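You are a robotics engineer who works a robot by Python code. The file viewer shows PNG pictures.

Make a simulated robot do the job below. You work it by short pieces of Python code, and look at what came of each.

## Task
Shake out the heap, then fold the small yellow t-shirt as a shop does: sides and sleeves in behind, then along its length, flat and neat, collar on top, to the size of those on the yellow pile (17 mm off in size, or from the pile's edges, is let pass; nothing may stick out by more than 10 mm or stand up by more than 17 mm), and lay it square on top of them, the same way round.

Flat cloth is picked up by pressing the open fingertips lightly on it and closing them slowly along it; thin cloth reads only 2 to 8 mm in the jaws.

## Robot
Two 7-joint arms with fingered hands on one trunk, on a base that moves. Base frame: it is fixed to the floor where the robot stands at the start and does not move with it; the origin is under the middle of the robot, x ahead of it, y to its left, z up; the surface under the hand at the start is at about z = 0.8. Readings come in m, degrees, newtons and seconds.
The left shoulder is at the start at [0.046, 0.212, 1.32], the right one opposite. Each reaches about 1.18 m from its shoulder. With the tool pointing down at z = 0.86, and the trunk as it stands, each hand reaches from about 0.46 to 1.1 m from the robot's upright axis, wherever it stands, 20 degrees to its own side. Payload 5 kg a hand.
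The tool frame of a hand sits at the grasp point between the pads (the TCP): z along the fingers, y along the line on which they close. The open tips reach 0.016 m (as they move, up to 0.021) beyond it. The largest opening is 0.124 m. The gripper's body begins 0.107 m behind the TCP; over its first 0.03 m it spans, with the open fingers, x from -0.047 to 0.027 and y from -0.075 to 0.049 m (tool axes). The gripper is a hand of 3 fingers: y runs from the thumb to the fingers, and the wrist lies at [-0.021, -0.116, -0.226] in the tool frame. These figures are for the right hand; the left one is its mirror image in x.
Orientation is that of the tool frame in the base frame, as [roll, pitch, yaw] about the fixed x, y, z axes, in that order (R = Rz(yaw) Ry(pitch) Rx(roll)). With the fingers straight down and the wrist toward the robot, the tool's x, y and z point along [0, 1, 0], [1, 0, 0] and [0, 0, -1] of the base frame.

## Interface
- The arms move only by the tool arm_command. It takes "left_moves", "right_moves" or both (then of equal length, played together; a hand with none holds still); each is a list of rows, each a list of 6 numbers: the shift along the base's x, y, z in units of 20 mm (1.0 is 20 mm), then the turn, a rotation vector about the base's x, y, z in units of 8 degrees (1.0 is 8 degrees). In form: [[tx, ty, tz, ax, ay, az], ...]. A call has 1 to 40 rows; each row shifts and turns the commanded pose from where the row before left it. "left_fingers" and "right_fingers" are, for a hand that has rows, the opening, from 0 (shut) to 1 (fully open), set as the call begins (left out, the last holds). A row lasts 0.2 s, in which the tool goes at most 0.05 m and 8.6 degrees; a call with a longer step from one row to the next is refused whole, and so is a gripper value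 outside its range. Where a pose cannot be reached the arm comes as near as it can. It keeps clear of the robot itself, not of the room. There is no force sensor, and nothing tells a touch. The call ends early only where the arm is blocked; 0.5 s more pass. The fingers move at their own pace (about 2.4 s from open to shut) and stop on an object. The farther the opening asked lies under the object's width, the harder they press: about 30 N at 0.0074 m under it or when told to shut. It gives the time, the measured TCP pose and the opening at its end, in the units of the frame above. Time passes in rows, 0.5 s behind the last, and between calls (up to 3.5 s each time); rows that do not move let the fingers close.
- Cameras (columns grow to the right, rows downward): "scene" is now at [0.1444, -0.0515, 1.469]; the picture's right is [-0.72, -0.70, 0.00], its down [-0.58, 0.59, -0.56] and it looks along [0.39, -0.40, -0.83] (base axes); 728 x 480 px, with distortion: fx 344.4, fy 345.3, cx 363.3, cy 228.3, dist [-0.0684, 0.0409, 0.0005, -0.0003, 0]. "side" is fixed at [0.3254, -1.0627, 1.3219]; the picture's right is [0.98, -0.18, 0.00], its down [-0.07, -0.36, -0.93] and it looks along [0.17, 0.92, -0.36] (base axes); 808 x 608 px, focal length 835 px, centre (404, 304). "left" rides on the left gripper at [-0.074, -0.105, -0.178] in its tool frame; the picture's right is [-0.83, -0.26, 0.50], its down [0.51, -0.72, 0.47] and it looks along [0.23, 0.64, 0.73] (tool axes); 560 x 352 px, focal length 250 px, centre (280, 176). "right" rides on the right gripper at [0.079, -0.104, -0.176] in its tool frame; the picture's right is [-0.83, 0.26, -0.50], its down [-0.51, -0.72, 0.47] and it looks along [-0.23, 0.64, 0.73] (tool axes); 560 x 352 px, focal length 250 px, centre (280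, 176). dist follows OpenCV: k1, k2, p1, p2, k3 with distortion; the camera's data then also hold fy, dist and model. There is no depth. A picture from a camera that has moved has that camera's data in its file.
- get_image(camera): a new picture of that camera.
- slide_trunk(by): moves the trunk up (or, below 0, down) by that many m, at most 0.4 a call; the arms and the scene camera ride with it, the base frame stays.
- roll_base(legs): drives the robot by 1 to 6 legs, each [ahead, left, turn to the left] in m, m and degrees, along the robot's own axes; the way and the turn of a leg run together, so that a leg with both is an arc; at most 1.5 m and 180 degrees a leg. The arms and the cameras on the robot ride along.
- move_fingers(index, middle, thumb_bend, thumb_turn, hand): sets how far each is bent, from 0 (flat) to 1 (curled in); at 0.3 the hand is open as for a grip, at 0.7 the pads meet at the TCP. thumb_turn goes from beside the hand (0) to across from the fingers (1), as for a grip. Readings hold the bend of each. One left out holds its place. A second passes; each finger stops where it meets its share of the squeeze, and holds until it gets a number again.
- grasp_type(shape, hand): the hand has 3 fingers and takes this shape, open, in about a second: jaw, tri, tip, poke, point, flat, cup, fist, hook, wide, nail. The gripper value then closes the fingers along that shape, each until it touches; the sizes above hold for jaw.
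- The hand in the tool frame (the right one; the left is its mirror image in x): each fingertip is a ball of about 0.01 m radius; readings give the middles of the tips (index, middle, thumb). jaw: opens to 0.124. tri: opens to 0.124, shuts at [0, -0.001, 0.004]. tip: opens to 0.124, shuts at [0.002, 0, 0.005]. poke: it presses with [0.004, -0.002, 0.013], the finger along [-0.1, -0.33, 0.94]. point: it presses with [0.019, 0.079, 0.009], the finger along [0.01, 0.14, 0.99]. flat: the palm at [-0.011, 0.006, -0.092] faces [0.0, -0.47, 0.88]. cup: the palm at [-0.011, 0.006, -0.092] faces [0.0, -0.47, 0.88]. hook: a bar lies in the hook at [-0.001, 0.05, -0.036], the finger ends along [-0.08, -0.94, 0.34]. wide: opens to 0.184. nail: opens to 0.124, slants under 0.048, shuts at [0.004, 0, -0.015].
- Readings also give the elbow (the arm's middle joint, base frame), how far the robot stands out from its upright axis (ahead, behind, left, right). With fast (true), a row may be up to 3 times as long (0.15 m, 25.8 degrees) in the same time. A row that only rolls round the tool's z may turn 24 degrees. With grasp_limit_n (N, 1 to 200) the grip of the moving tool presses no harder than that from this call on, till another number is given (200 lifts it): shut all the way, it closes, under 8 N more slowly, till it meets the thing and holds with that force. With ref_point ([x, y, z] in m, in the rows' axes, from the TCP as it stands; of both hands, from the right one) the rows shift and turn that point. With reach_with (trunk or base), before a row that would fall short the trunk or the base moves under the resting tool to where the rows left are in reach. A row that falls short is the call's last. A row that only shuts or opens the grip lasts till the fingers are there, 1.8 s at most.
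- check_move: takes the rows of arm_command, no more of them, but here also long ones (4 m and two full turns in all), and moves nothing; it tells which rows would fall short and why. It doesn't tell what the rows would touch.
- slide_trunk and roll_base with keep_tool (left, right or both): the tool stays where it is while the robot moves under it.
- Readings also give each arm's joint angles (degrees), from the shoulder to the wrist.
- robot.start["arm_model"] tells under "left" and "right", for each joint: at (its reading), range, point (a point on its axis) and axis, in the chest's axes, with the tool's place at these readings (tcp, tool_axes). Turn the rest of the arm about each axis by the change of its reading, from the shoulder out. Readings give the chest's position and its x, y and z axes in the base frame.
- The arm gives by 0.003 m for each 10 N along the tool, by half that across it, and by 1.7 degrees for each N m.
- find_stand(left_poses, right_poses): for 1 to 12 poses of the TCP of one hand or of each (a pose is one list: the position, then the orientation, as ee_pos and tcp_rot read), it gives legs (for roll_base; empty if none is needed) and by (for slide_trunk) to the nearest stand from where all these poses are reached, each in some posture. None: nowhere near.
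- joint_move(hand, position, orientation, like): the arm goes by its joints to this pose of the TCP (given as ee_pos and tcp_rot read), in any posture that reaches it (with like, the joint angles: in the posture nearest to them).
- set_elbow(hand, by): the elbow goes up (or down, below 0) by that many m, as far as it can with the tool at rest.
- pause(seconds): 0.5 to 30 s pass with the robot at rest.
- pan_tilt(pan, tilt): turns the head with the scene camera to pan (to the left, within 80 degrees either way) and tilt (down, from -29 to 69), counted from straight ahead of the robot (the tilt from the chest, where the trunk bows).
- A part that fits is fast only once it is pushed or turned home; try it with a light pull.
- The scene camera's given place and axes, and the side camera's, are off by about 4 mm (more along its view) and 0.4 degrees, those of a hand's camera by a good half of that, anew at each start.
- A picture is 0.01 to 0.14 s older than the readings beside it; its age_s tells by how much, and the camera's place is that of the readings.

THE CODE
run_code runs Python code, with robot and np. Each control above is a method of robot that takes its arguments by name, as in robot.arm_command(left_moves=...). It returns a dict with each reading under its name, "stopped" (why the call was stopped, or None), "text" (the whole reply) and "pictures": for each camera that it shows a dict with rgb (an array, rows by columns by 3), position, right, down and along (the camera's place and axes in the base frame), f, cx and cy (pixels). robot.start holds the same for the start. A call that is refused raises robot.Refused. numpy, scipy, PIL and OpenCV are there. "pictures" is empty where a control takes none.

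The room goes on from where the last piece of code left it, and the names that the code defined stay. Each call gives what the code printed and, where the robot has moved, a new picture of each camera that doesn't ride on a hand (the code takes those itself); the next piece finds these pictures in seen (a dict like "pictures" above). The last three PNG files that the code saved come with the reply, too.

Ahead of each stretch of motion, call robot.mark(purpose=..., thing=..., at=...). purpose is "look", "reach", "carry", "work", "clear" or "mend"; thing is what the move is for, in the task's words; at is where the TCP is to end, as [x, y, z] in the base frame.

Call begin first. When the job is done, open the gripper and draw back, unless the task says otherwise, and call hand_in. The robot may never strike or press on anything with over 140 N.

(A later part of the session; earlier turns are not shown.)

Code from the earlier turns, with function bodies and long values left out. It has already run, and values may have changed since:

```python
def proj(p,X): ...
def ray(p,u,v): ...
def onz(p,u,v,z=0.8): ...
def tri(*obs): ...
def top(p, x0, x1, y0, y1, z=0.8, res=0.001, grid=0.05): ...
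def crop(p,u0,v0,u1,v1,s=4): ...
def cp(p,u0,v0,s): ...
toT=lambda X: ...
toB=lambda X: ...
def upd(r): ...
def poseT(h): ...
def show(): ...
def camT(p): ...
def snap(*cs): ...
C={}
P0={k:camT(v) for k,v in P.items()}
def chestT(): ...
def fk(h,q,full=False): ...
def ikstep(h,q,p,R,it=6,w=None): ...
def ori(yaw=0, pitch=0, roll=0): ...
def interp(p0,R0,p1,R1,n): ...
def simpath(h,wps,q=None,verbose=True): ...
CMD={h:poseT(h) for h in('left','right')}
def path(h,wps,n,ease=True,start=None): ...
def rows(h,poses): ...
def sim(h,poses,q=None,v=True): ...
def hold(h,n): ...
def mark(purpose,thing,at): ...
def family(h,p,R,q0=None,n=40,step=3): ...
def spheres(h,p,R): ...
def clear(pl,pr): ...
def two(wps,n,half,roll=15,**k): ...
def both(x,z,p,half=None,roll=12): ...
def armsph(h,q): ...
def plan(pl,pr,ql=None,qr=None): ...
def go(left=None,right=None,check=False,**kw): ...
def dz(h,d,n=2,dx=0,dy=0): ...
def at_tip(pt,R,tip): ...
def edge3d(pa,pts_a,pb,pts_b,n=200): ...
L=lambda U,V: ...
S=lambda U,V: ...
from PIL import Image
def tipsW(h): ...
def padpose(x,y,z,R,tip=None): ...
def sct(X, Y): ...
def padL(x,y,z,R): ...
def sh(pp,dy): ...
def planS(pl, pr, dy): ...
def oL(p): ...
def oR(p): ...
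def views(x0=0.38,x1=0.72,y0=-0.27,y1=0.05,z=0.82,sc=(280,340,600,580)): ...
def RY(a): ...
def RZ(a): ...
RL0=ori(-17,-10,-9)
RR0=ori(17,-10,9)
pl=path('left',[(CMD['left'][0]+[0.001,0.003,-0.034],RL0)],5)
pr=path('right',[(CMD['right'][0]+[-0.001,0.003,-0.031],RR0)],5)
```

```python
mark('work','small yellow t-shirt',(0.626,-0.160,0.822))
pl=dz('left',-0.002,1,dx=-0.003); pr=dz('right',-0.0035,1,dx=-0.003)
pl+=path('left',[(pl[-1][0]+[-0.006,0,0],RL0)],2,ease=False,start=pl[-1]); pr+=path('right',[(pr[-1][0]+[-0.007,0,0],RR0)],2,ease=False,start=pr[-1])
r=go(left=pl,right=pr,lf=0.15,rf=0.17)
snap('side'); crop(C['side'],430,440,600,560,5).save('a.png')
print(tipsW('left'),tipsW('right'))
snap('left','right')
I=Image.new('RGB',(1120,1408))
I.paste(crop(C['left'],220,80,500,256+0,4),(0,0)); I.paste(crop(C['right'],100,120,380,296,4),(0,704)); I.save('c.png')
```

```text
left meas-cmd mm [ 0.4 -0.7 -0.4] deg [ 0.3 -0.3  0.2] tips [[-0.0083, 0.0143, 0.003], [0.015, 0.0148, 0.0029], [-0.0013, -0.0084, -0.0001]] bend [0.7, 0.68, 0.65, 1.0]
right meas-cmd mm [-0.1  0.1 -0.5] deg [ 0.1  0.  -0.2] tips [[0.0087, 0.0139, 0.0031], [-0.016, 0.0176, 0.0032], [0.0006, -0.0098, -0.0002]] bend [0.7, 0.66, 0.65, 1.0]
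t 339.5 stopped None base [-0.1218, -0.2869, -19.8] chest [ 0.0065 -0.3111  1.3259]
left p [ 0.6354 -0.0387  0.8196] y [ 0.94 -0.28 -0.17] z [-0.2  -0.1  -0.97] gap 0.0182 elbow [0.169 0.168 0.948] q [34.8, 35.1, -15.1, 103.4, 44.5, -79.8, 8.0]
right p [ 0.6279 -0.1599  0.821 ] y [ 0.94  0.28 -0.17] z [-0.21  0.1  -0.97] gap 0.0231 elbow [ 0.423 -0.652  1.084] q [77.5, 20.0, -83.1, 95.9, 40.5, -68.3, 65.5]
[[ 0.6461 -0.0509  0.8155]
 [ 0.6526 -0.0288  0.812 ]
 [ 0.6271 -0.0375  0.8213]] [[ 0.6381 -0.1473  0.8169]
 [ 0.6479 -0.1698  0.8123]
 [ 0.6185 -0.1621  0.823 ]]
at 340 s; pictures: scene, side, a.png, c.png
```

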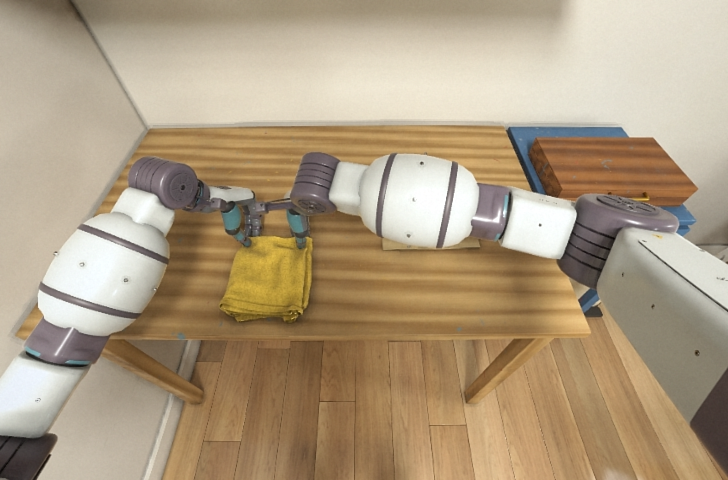

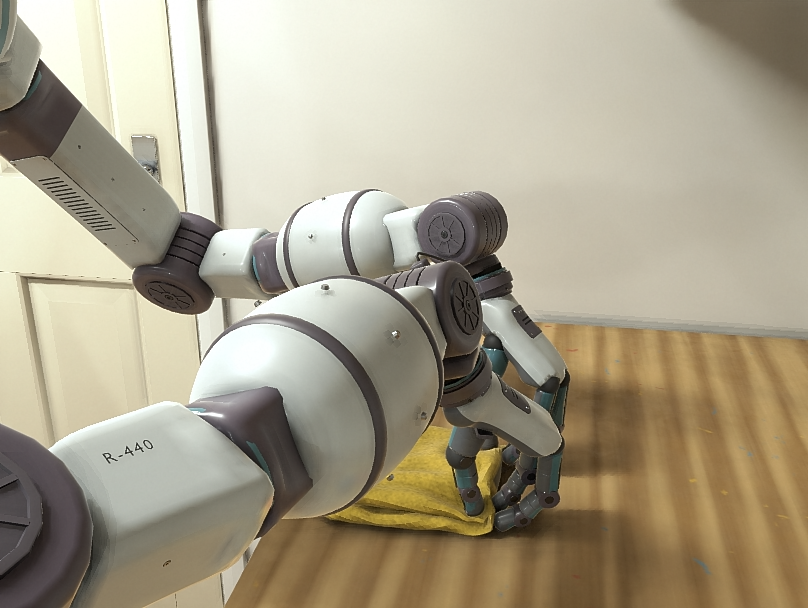

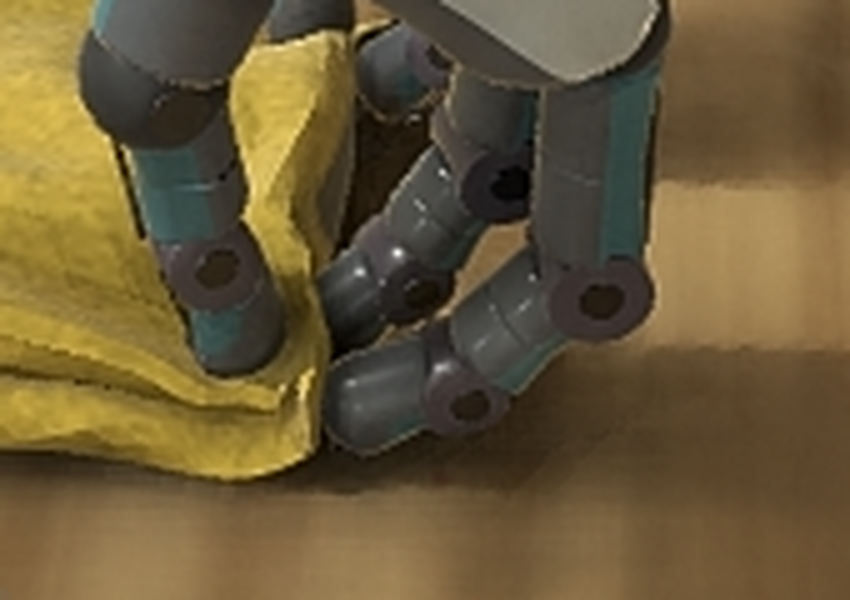

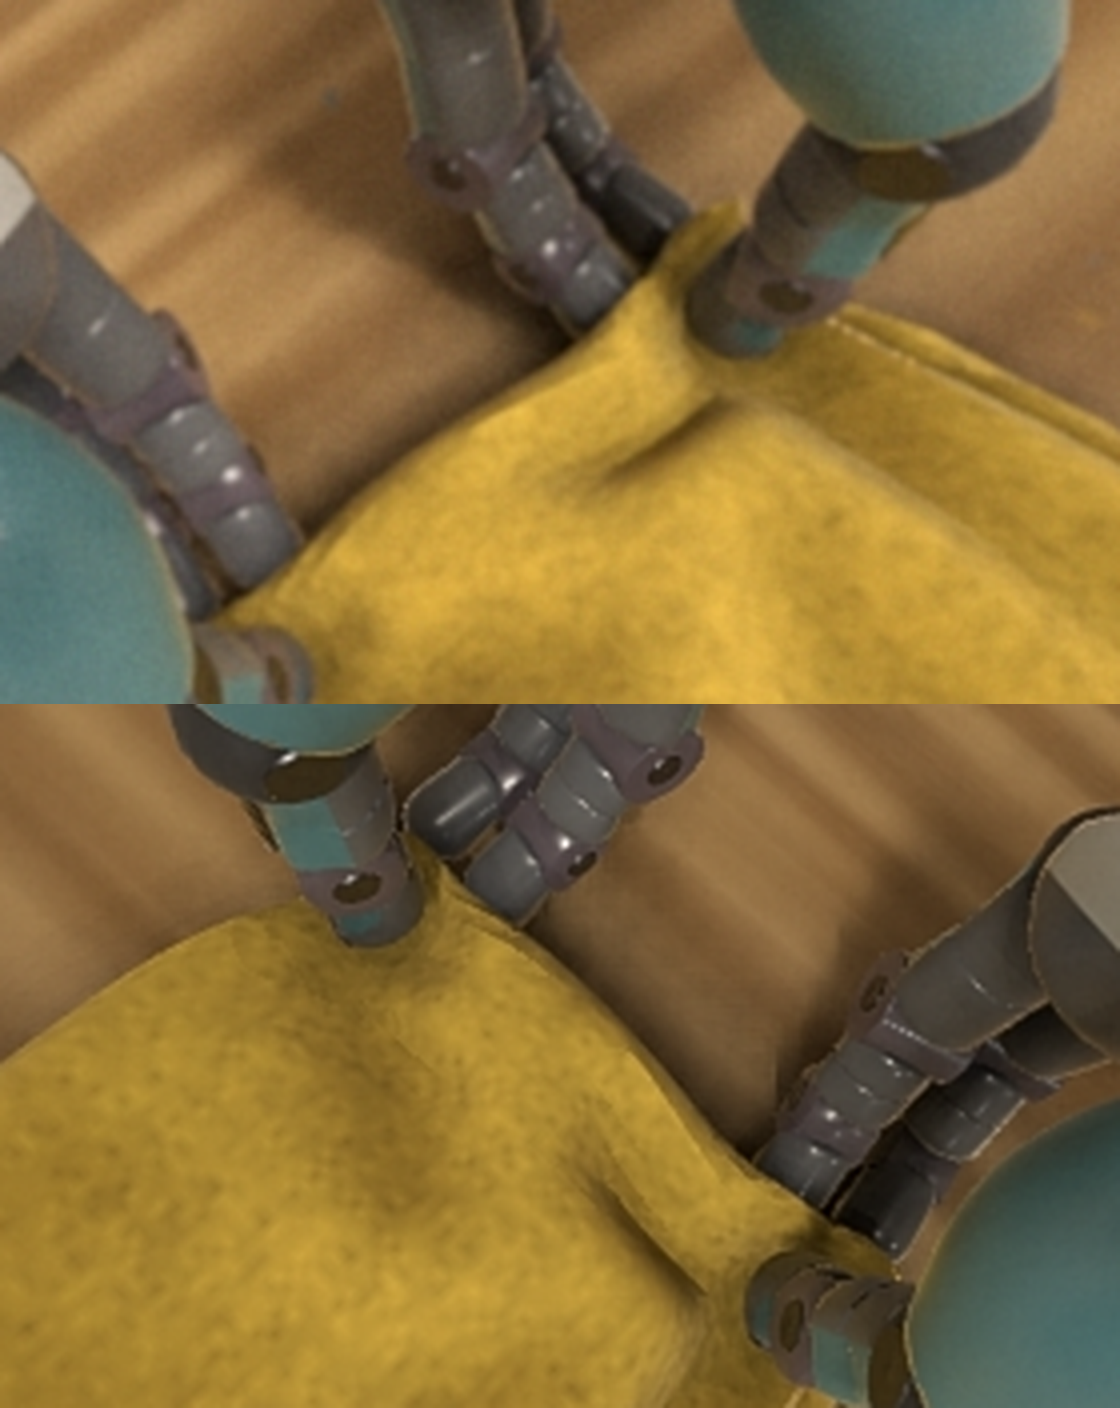

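```python
mark('carry','small yellow t-shirt',(0.615,-0.160,0.87))
pl=hold('left',3); pr=hold('right',3)
pl+=path('left',[(CMD['left'][0]+[-0.012,0,0.05],RZ(-2)@RY(2)@RL0)],6); pr+=path('right',[(CMD['right'][0]+[-0.010,0,0.0485],RZ(2)@RY(2)@RR0)],6)
plan(pl,pr)
r=go(left=pl,right=pr,lf=0,rf=0)
snap('scene','side','left','right')
crop(C['side'],300,380,600,560,4).save('a.png')
print(tipsW('left'),tipsW('right'))
I=Image.new('RGB',(1120,1408))
I.paste(crop(C['left'],220,80,500,256+0,4),(0,0)); I.paste(crop(C['right'],100,120,380,296,4),(0,704)); I.save('c.png')
```

```text
arm-arm 0.017  maxY 0.249 elbowY 0.184 table 0.100 under shelf z 0.00 err 0.0000 q6 -83 
   ql [ 35.  37. -13. 109.  48. -83.   8.] qr [ 80.  21. -82. 101.  42. -71.  65.] elbows [0.17 0.18 0.96] [ 0.43 -0.66  1.1 ]
left meas-cmd mm [ 0.8 -1.1 -0.9] deg [ 0.5  0.1 -0. ] tips [[-0.0052, 0.0123, 0.0043], [0.0151, 0.0064, 0.0025], [0.0006, -0.0067, 0.0014]] bend [0.69, 0.71, 0.69, 1.0]
right meas-cmd mm [ 0.   0.9 -0.5] deg [ 0.2  0.3 -0.1] tips [[0.0068, 0.013, 0.0044], [-0.0168, 0.0091, 0.0042], [0.0015, -0.0092, 0.0023]] bend [0.68, 0.7, 0.69, 1.0]
t 342.8 stopped None base [-0.1218, -0.2869, -19.8] chest [ 0.0067 -0.3111  1.3261]
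left p [ 0.6238 -0.0391  0.8691] y [ 0.94 -0.32 -0.14] z [-0.18 -0.09 -0.98] gap 0.0044 elbow [0.17  0.184 0.96 ] q [35.2, 37.2, -13.6, 108.8, 47.0, -83.0, 8.7]
right p [ 0.618  -0.1591  0.8695] y [ 0.94  0.32 -0.14] z [-0.18  0.1  -0.98] gap 0.0036 elbow [ 0.431 -0.662  1.104] q [79.9, 21.2, -82.1, 101.0, 41.8, -71.1, 65.3]
[[ 0.633  -0.0483  0.8638]
 [ 0.6339 -0.0271  0.8636]
 [ 0.6175 -0.0365  0.8686]] [[ 0.6273 -0.1481  0.8643]
 [ 0.6308 -0.1716  0.8616]
 [ 0.6085 -0.1604  0.8688]]
at 343 s; pictures: scene, side, a.png, c.png
```

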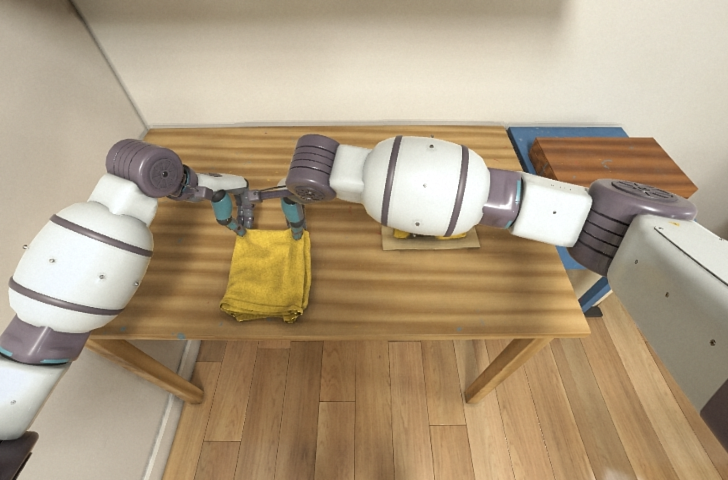

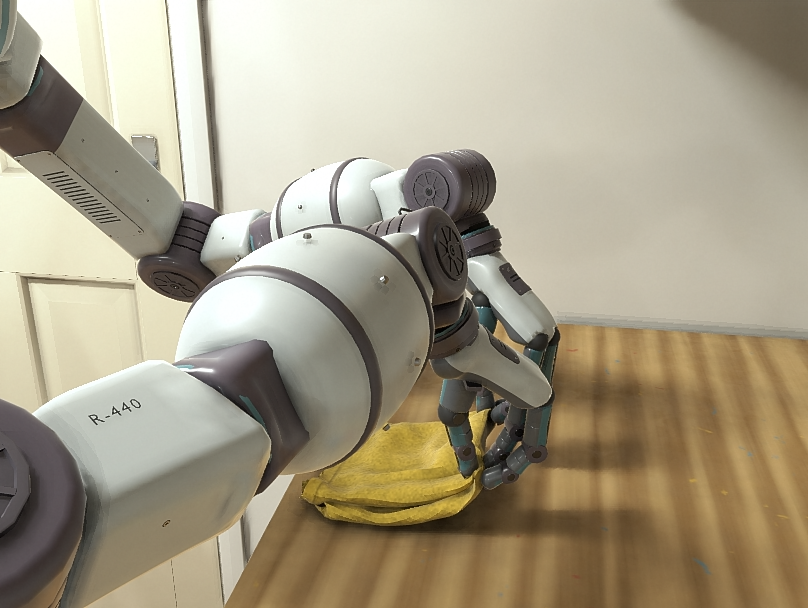

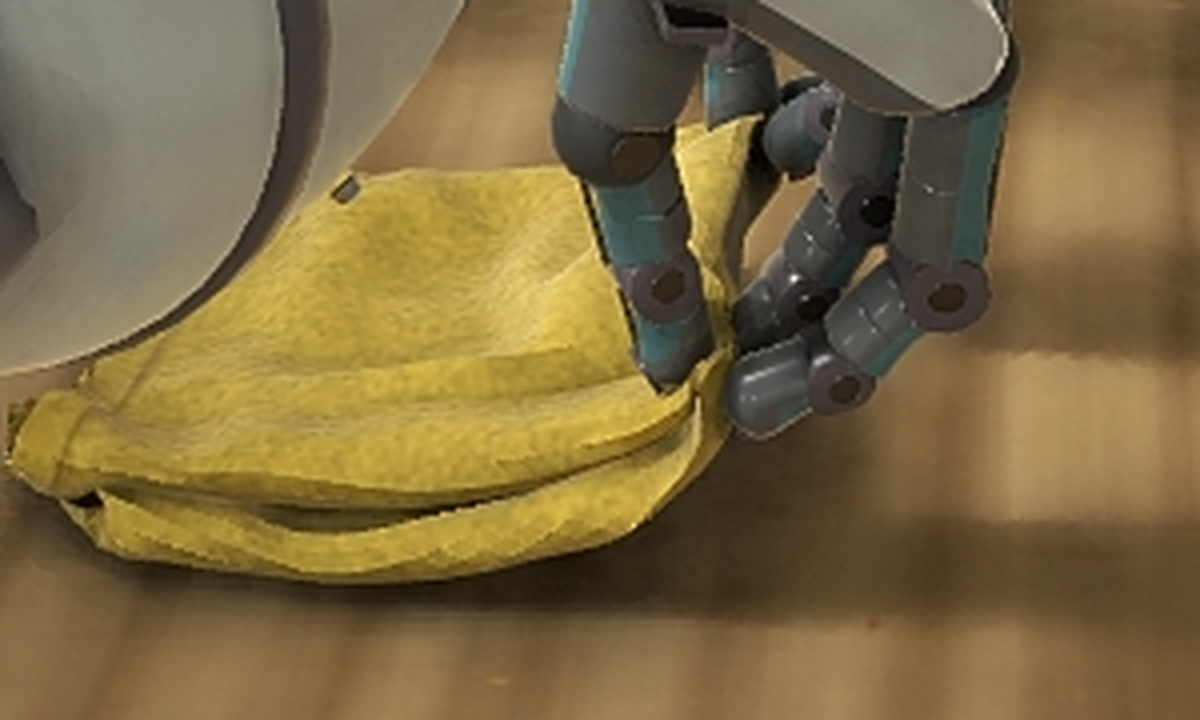

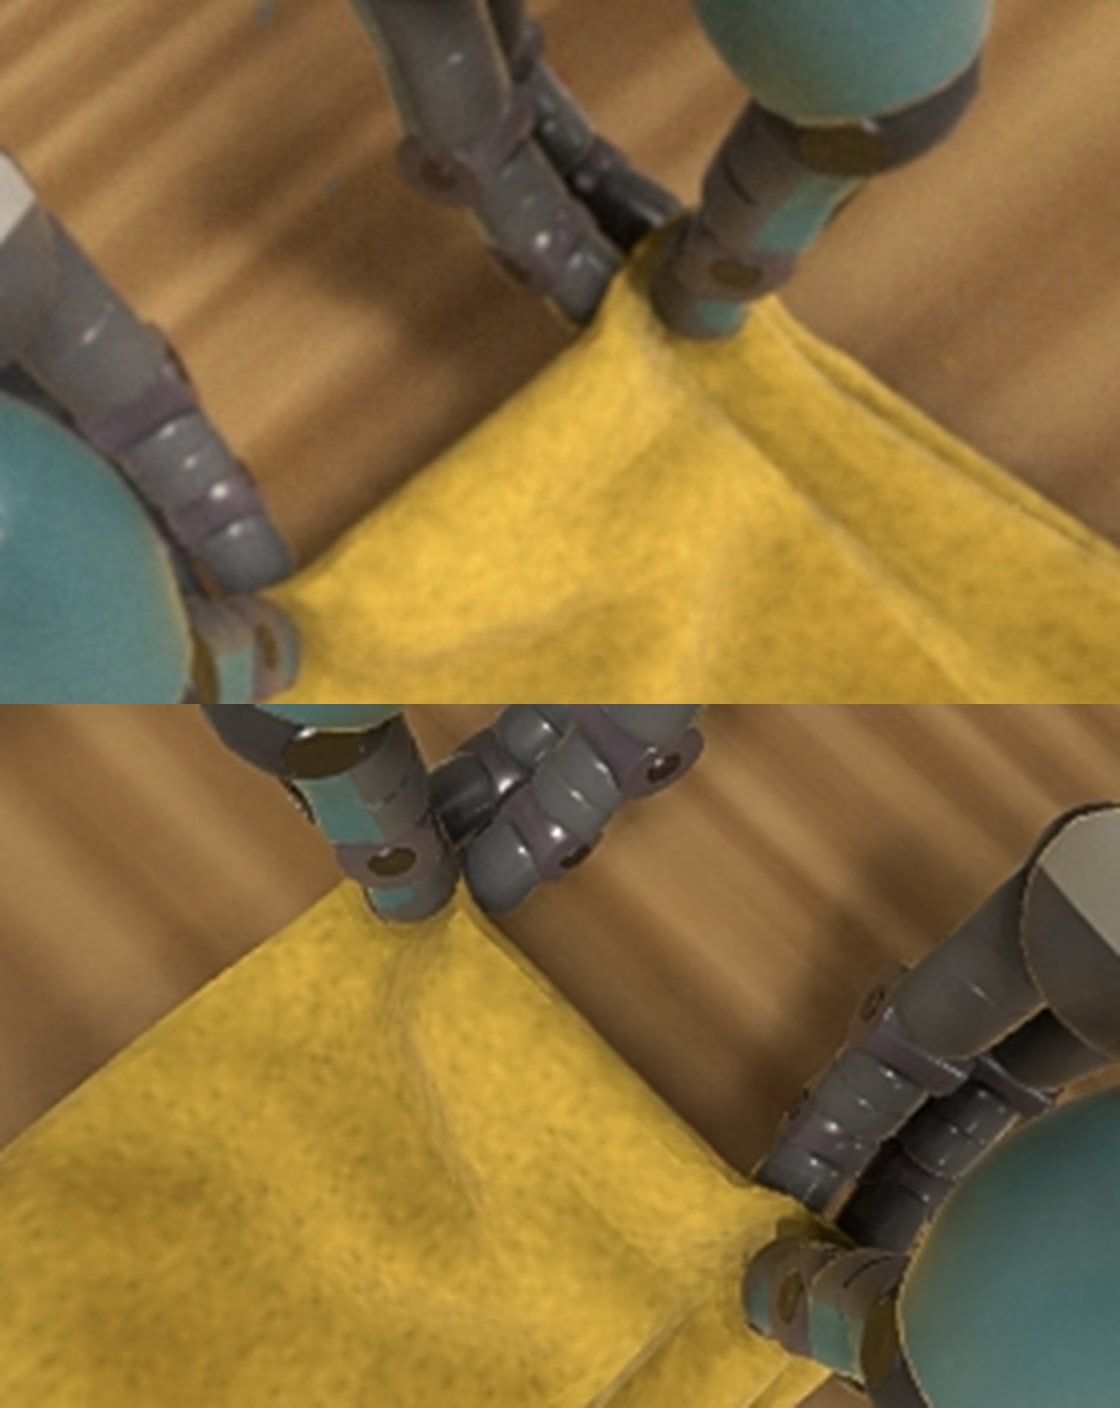

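```python
RL1=CMD['left'][1].copy(); RR1=CMD['right'][1].copy()
mark('carry','small yellow t-shirt',(0.575,-0.160,0.985))
pl=path('left',[((0.595,-0.038,0.93),RY(2)@RL1),((0.577,-0.038,0.985),RY(6)@RL1)],10)
pr=path('right',[((0.591,-0.160,0.93),RY(2)@RR1),((0.575,-0.160,0.985),RY(6)@RR1)],10)
plan(pl,pr)
r=go(left=pl,right=pr)
snap('scene','side','left','right')
crop(C['side'],280,260,600,560,3).save('a.png')
crop(C['scene'],170,170,370,340,5).save('b.png')
print(tipsW('left'),tipsW('right'))
I=Image.new('RGB',(1120,1408))
I.paste(crop(C['left'],220,80,500,256+0,4),(0,0)); I.paste(crop(C['right'],100,120,380,296,4),(0,704)); I.save('c.png')
```

```text
arm-arm 0.023  maxY 0.282 elbowY 0.217 table 0.157 under shelf z 0.00 err 0.0000 q6 -89 
   ql [ 34.  42.  -6. 124.  51. -89.  15.] qr [ 86.  23. -80. 115.  41. -82.  72.] elbows [0.16 0.22 0.98] [ 0.45 -0.67  1.15]
left meas-cmd mm [ 0.4 -1.4 -1.5] deg [ 0.5 -0.3 -0.1] tips [[-0.0052, 0.0123, 0.0043], [0.0151, 0.0064, 0.0025], [0.0006, -0.0067, 0.0014]] bend [0.69, 0.71, 0.69, 1.0]
right meas-cmd mm [-0.5  0.8 -1.8] deg [ 0.1  0.3 -0. ] tips [[0.0068, 0.013, 0.0044], [-0.0161, 0.0093, 0.0047], [0.0006, -0.0087, 0.0017]] bend [0.68, 0.7, 0.69, 1.0]
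t 345.7 stopped None base [-0.1218, -0.2869, -19.8] chest [ 0.0066 -0.3112  1.3261]
left p [ 0.5774 -0.0394  0.9835] y [ 0.95 -0.32 -0.04] z [-0.07 -0.08 -0.99] gap 0.0042 elbow [0.155 0.214 0.981] q [33.9, 41.5, -6.7, 123.9, 50.4, -88.9, 14.7]
right p [ 0.5745 -0.1592  0.9832] y [ 0.95  0.32 -0.05] z [-0.08  0.1  -0.99] gap 0.0034 elbow [ 0.447 -0.674  1.147] q [85.4, 22.6, -79.6, 115.0, 40.7, -82.1, 71.9]
[[ 0.587  -0.0486  0.9793]
 [ 0.588  -0.0274  0.9792]
 [ 0.5711 -0.0367  0.9823]] [[ 0.5843 -0.1482  0.979 ]
 [ 0.588  -0.171   0.9762]
 [ 0.5659 -0.1613  0.982 ]]
at 346 s; pictures: scene, side, a.png, b.png, c.png
```

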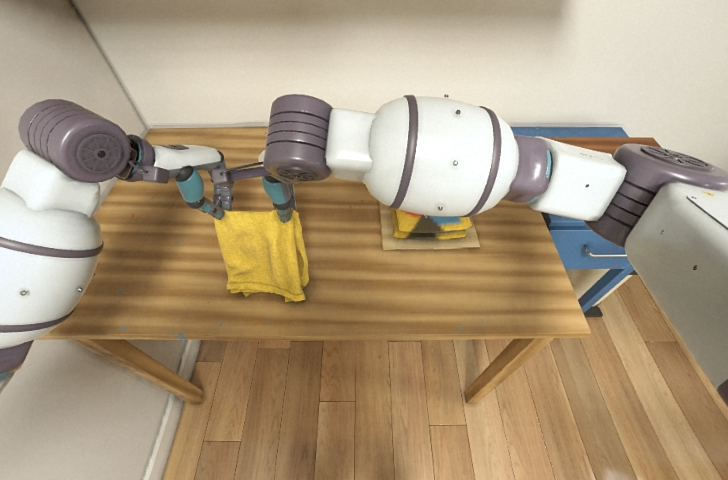

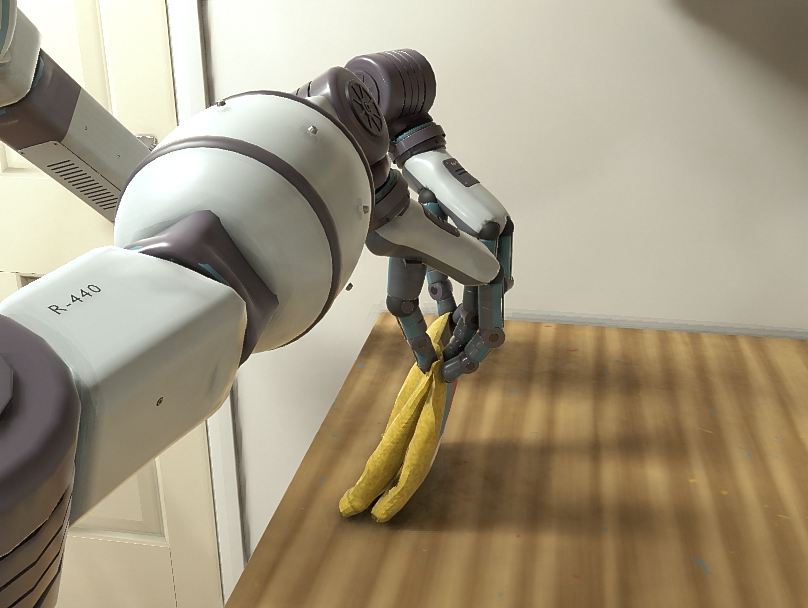

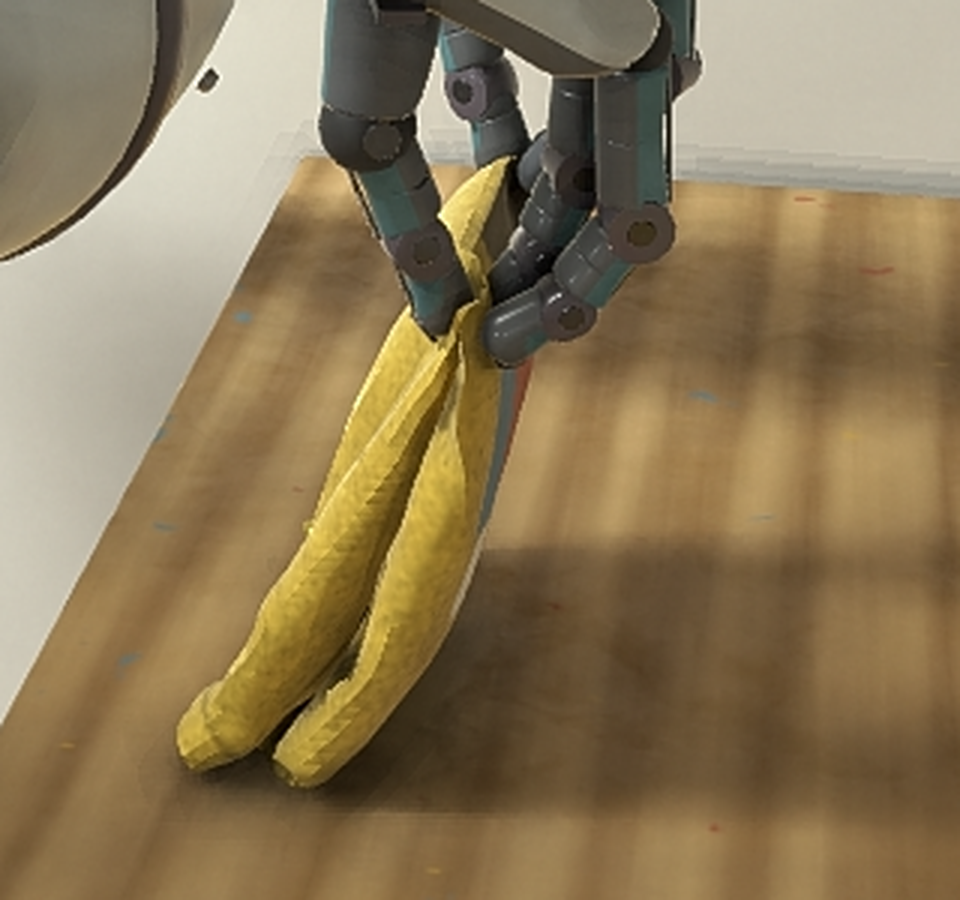

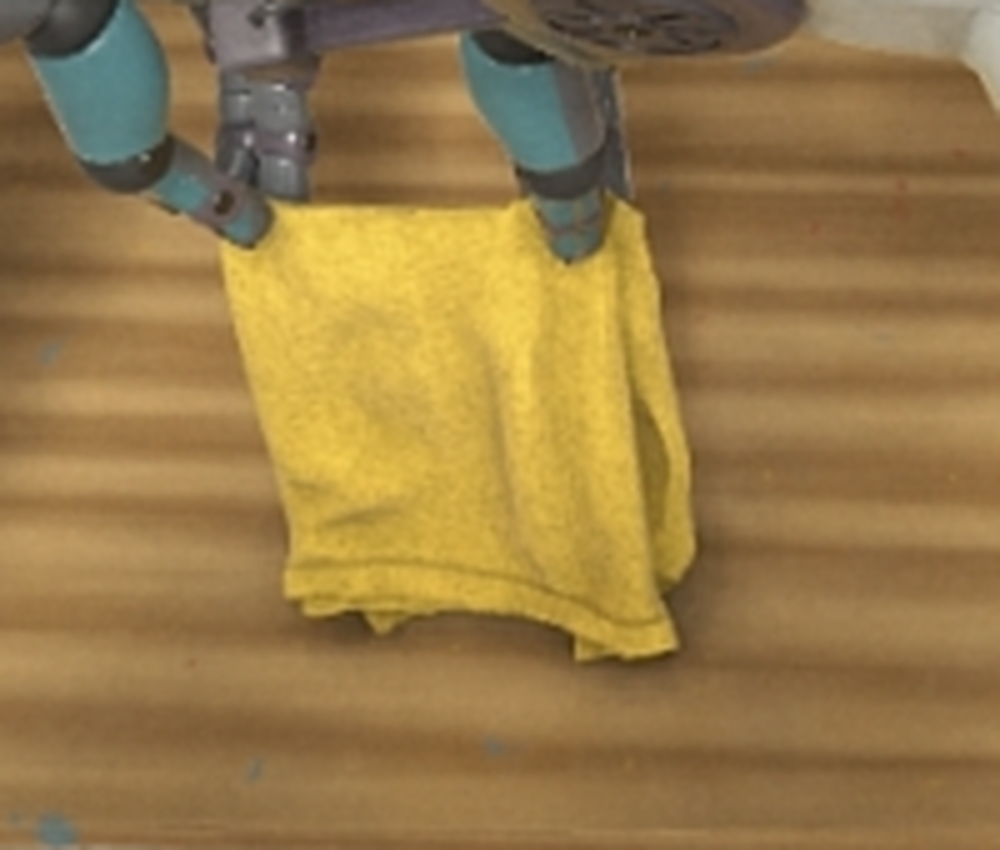

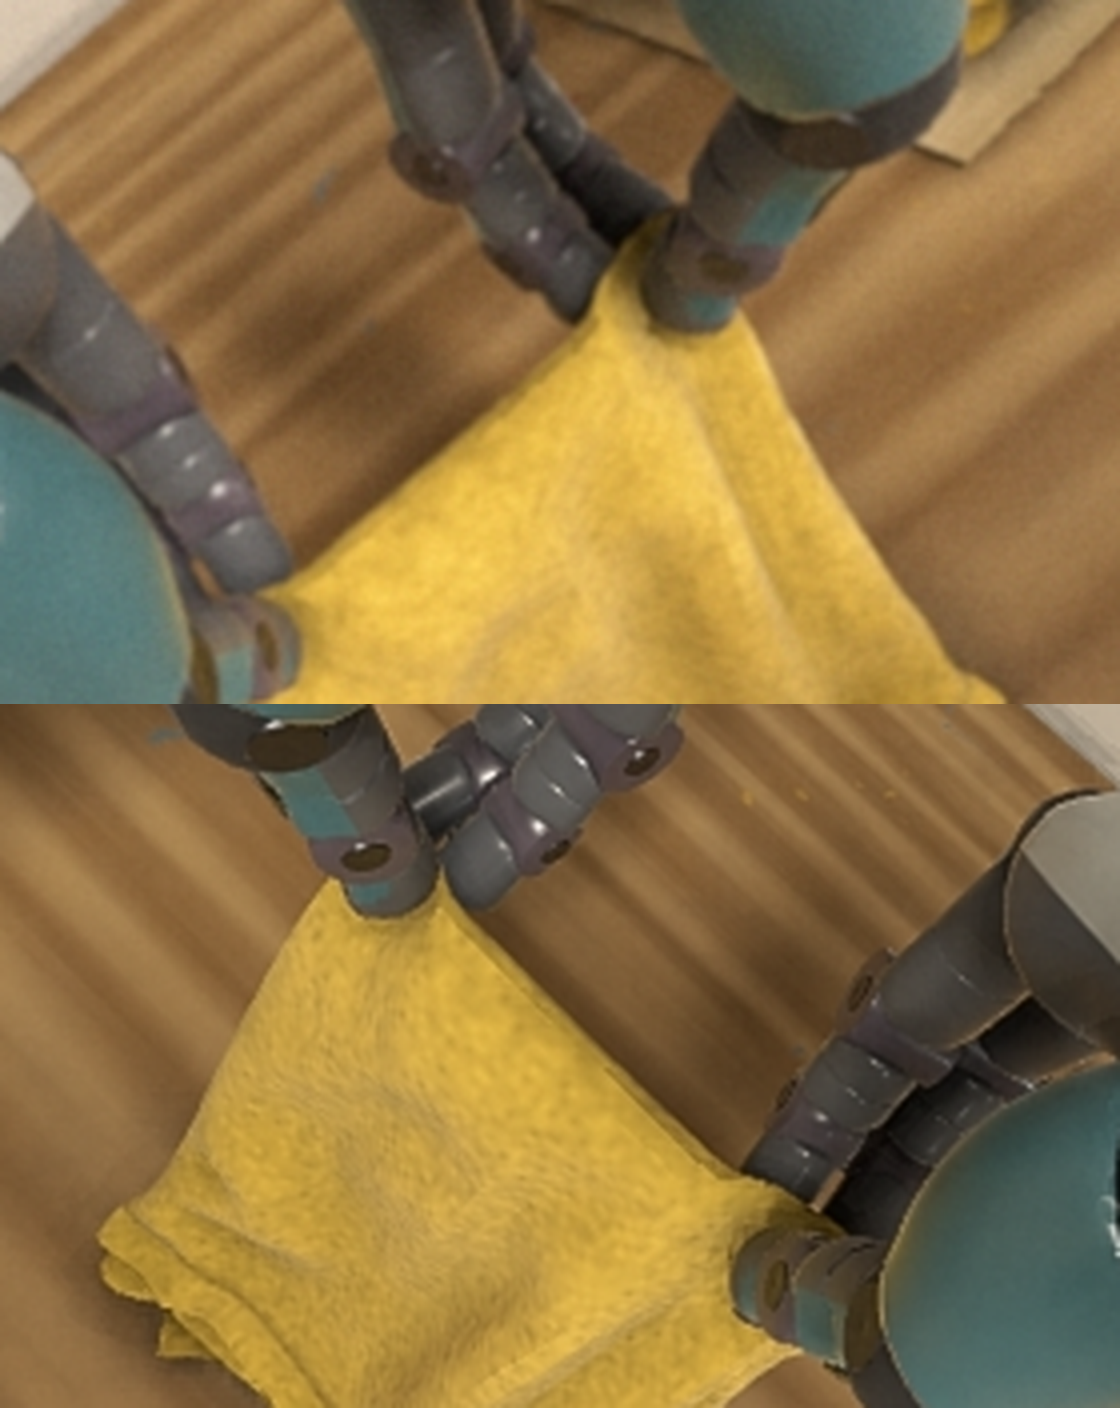

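```python
mark('carry','small yellow t-shirt',(0.60,-0.20,1.075))
pl=path('left',[((0.575,-0.040,1.03),RY(14)@RL1),((0.60,-0.078,1.075),RY(28)@RL1)],9)
pr=path('right',[((0.575,-0.162,1.03),RY(14)@RR1),((0.60,-0.200,1.075),RY(28)@RR1)],9)
plan(pl,pr)
r=go(left=pl,right=pr)
snap('scene','side','left','right')
crop(C['side'],330,220,620,520,3).save('a.png')
crop(C['scene'],190,130,390,300,5).save('b.png')
print(tipsW('left'),tipsW('right'))
I=Image.new('RGB',(1120,1408))
I.paste(crop(C['left'],0,0,560,352,2),(0,0)); I.paste(crop(C['right'],0,0,560,352,2),(0,704)); I.save('c.png')
```

```text
arm-arm 0.023  maxY 0.286 elbowY 0.221 table 0.228 under shelf z 0.00 err 0.0000 q6 -89 
   ql [ 34.  39.  -5. 134.  40. -80.  15.] qr [ 91.  28. -81. 126.  24. -85.  74.] elbows [0.16 0.2  0.97] [ 0.44 -0.72  1.19]
left meas-cmd mm [ 0.8 -0.8 -0.5] deg [-0.  -0.1  0.2] tips [[-0.0052, 0.0123, 0.0043], [0.0153, 0.0061, 0.0034], [0.0006, -0.0067, 0.0014]] bend [0.69, 0.71, 0.7, 1.0]
right meas-cmd mm [-0.4  0.2 -0.7] deg [ 0.1  0.3 -0. ] tips [[0.0068, 0.013, 0.0044], [-0.0161, 0.0093, 0.0047], [0.0006, -0.0087, 0.0017]] bend [0.68, 0.7, 0.69, 1.0]
t 348.6 stopped None base [-0.1218, -0.2869, -19.8] chest [ 0.0068 -0.3111  1.3261]
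left p [ 0.6008 -0.0788  1.0745] y [ 0.89 -0.32  0.32] z [ 0.3  -0.09 -0.95] gap 0.0036 elbow [0.16  0.199 0.969] q [34.1, 38.9, -5.1, 133.9, 39.4, -79.4, 15.6]
right p [ 0.5996 -0.1998  1.0743] y [0.89 0.32 0.31] z [ 0.3   0.09 -0.95] gap 0.0031 elbow [ 0.445 -0.717  1.191] q [90.8, 28.0, -81.4, 126.0, 23.9, -84.6, 74.0]
[[ 0.6114 -0.088   1.0743]
 [ 0.6124 -0.0667  1.0734]
 [ 0.5955 -0.0763  1.0711]] [[ 0.6103 -0.1888  1.0741]
 [ 0.6147 -0.2115  1.0729]
 [ 0.5921 -0.2019  1.07  ]]
at 350 s; pictures: scene, side, a.png, b.png, c.png
```

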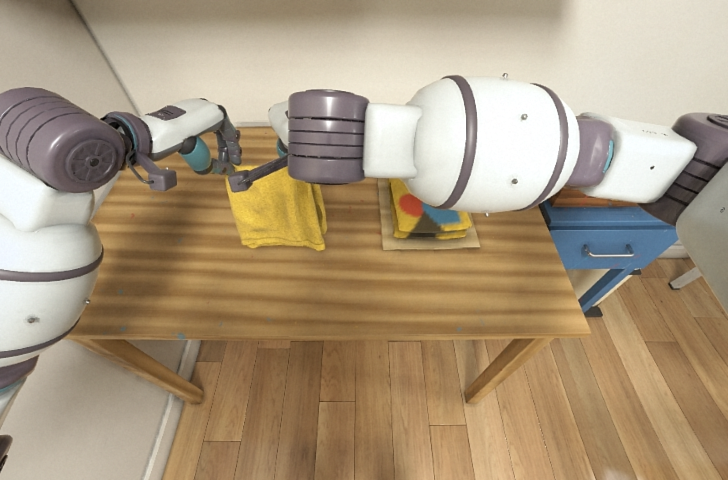

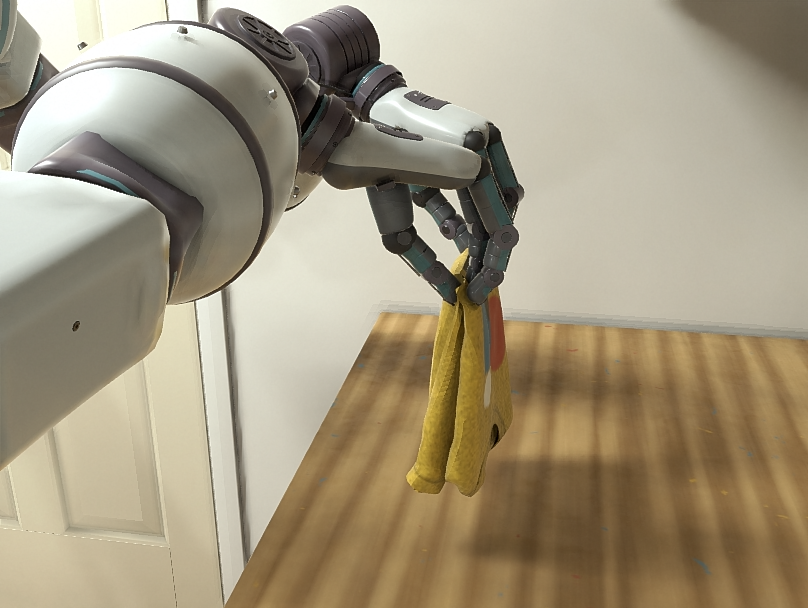

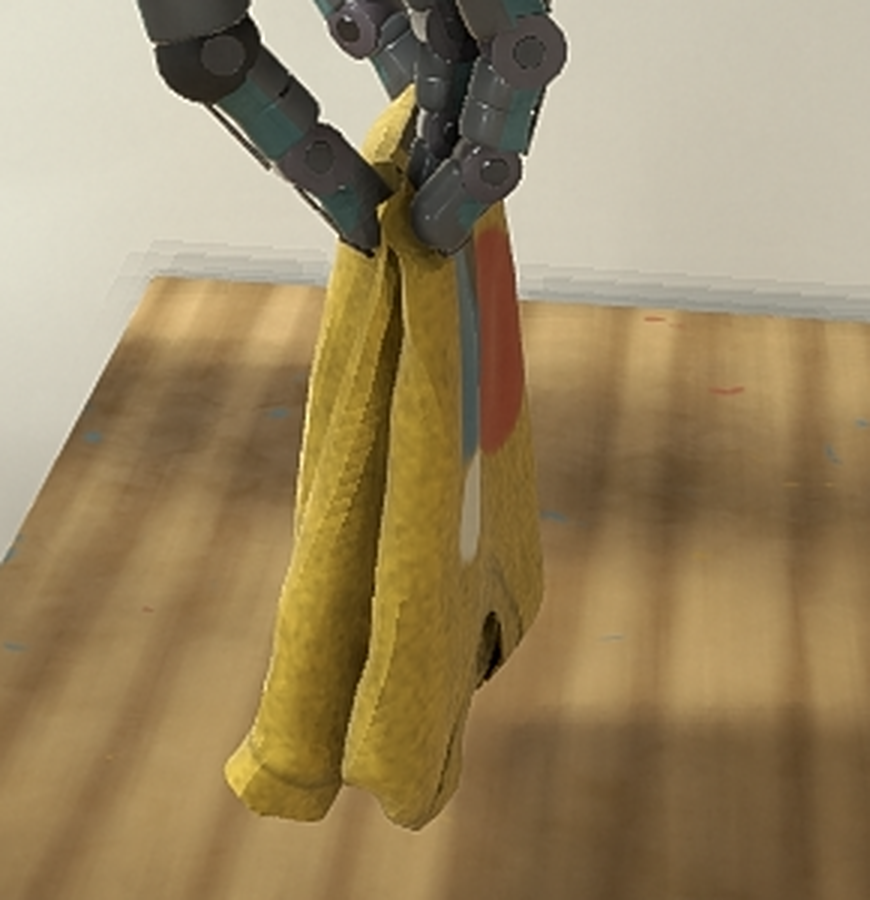

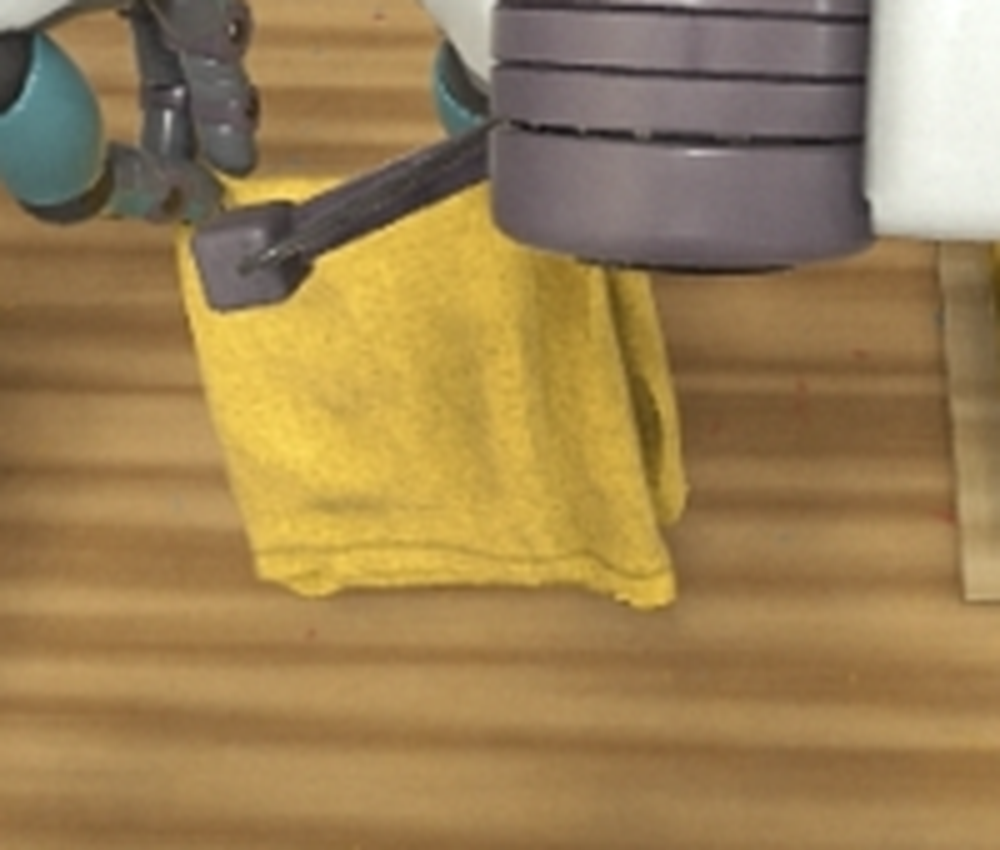

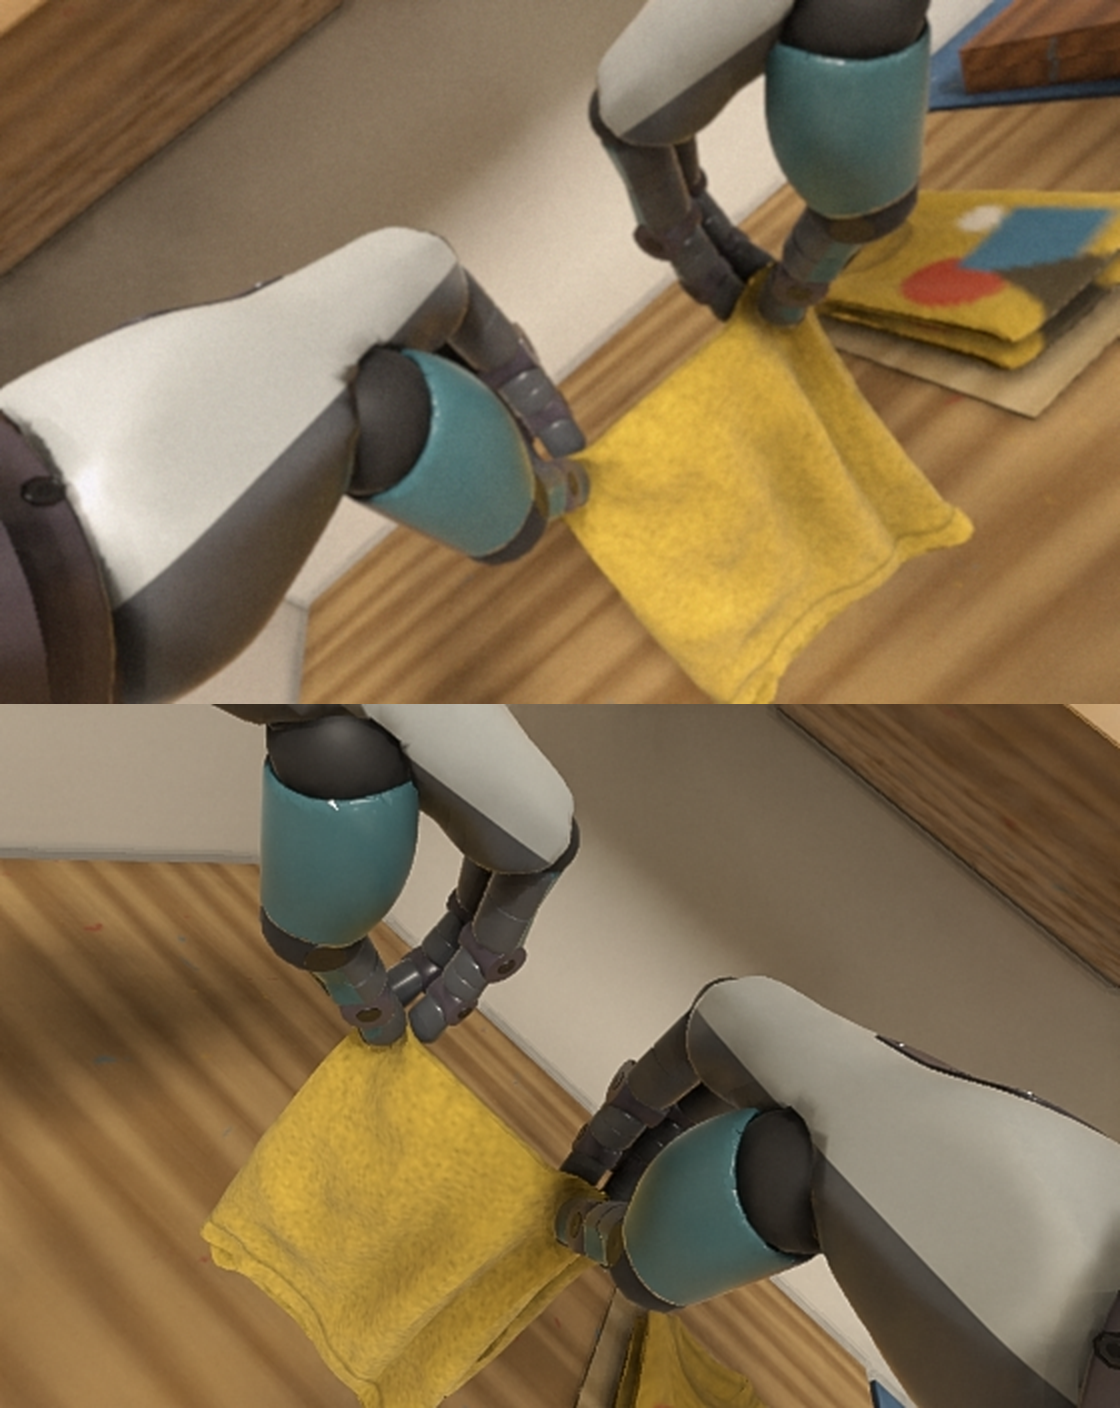

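```python
L_=cp(C['left'],0,0,2); R_=lambda U,V: cp(C['right'],0,0,2)(U,V-704); S_=cp(C['scene'],190,130,5); D_=cp(C['side'],330,220,3)
print('hem R corner',tri(L_(972,530),S_(672,602),D_(235,795)))
print('hem L corner',tri(R_(203,1232),S_(258,575)))
print('hem L flap',tri(R_(215,1262),S_(312,597)))
print('shoulder R',tri(S_(680,515),D_(400,820)))
print('fold R top',tri(L_(765,265),D_(405,180)))
print('fold mid',tri(L_(660,385),R_(480,1115)))
for uv in [(420,828),(345,780),(300,820),(460,770),(485,685),(543,590)]:
    p,u,v=D_(*uv); d=ray(p,u,v); o=np.array(p['position'])
    print(uv,[(Y,(o+d*(Y-o[1])/d[1]).round(3)) for Y in (-0.055,-0.095,-0.195,-0.23)])
crop(C['left'],250,190,330,270,10).save('a.png'); crop(C['right'],150,120,250,200,10).save('b.png')
top(P0['scene'],0.58,0.92,-0.64,-0.32,0.843,0.0004).save('c.png')
```

```text
hem R corner (array([ 0.5596, -0.2262,  0.8747]), [array([ 1.1, -1.6]), array([-1.1,  0.3]), array([0.6, 0.7])])
hem L corner (array([ 0.567 , -0.0533,  0.8848]), [array([0.3, 0.1]), array([-0.2,  0. ])])
hem L flap (array([ 0.5705, -0.0681,  0.8625]), [array([1.8, 0.7]), array([-1. ,  0.3])])
shoulder R (array([ 0.6103, -0.2277,  0.8718]), [array([-0.3, -0.6]), array([-1.1,  1. ])])
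fold R top (array([ 0.6059, -0.2086,  1.0779]), [array([0.5, 0.2]), array([ 0.4, -0.5])])
fold mid (array([ 0.6008, -0.1359,  1.0684]), [array([2.4, 2.2]), array([ 2. , -2.5])])
(420, 828) [(-0.055, array([ 0.605, -0.055,  0.753])), (-0.095, array([ 0.608, -0.095,  0.78 ])), (-0.195, array([ 0.615, -0.195,  0.849])), (-0.23, array([ 0.618, -0.23 ,  0.872]))]
(345, 780) [(-0.055, array([ 0.575, -0.055,  0.772])), (-0.095, array([ 0.579, -0.095,  0.798])), (-0.195, array([ 0.59 , -0.195,  0.864])), (-0.23, array([ 0.594, -0.23 ,  0.887]))]
(300, 820) [(-0.055, array([ 0.557, -0.055,  0.752])), (-0.095, array([ 0.563, -0.095,  0.779])), (-0.195, array([ 0.576, -0.195,  0.847])), (-0.23, array([ 0.58 , -0.23 ,  0.871]))]
(460, 770) [(-0.055, array([ 0.62 , -0.055,  0.781])), (-0.095, array([ 0.622, -0.095,  0.807])), (-0.195, array([ 0.627, -0.195,  0.872])), (-0.23, array([ 0.629, -0.23 ,  0.895]))]
(485, 685) [(-0.055, array([ 0.628, -0.055,  0.82 ])), (-0.095, array([ 0.63 , -0.095,  0.844])), (-0.195, array([ 0.634, -0.195,  0.904])), (-0.23, array([ 0.636, -0.23 ,  0.925]))]
(543, 590) [(-0.055, array([ 0.648, -0.055,  0.863])), (-0.095, array([ 0.649, -0.095,  0.885])), (-0.195, array([ 0.651, -0.195,  0.94 ])), (-0.23, array([ 0.652, -0.23 ,  0.959]))]
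at 350 s; pictures: a.png, b.png, c.png
```

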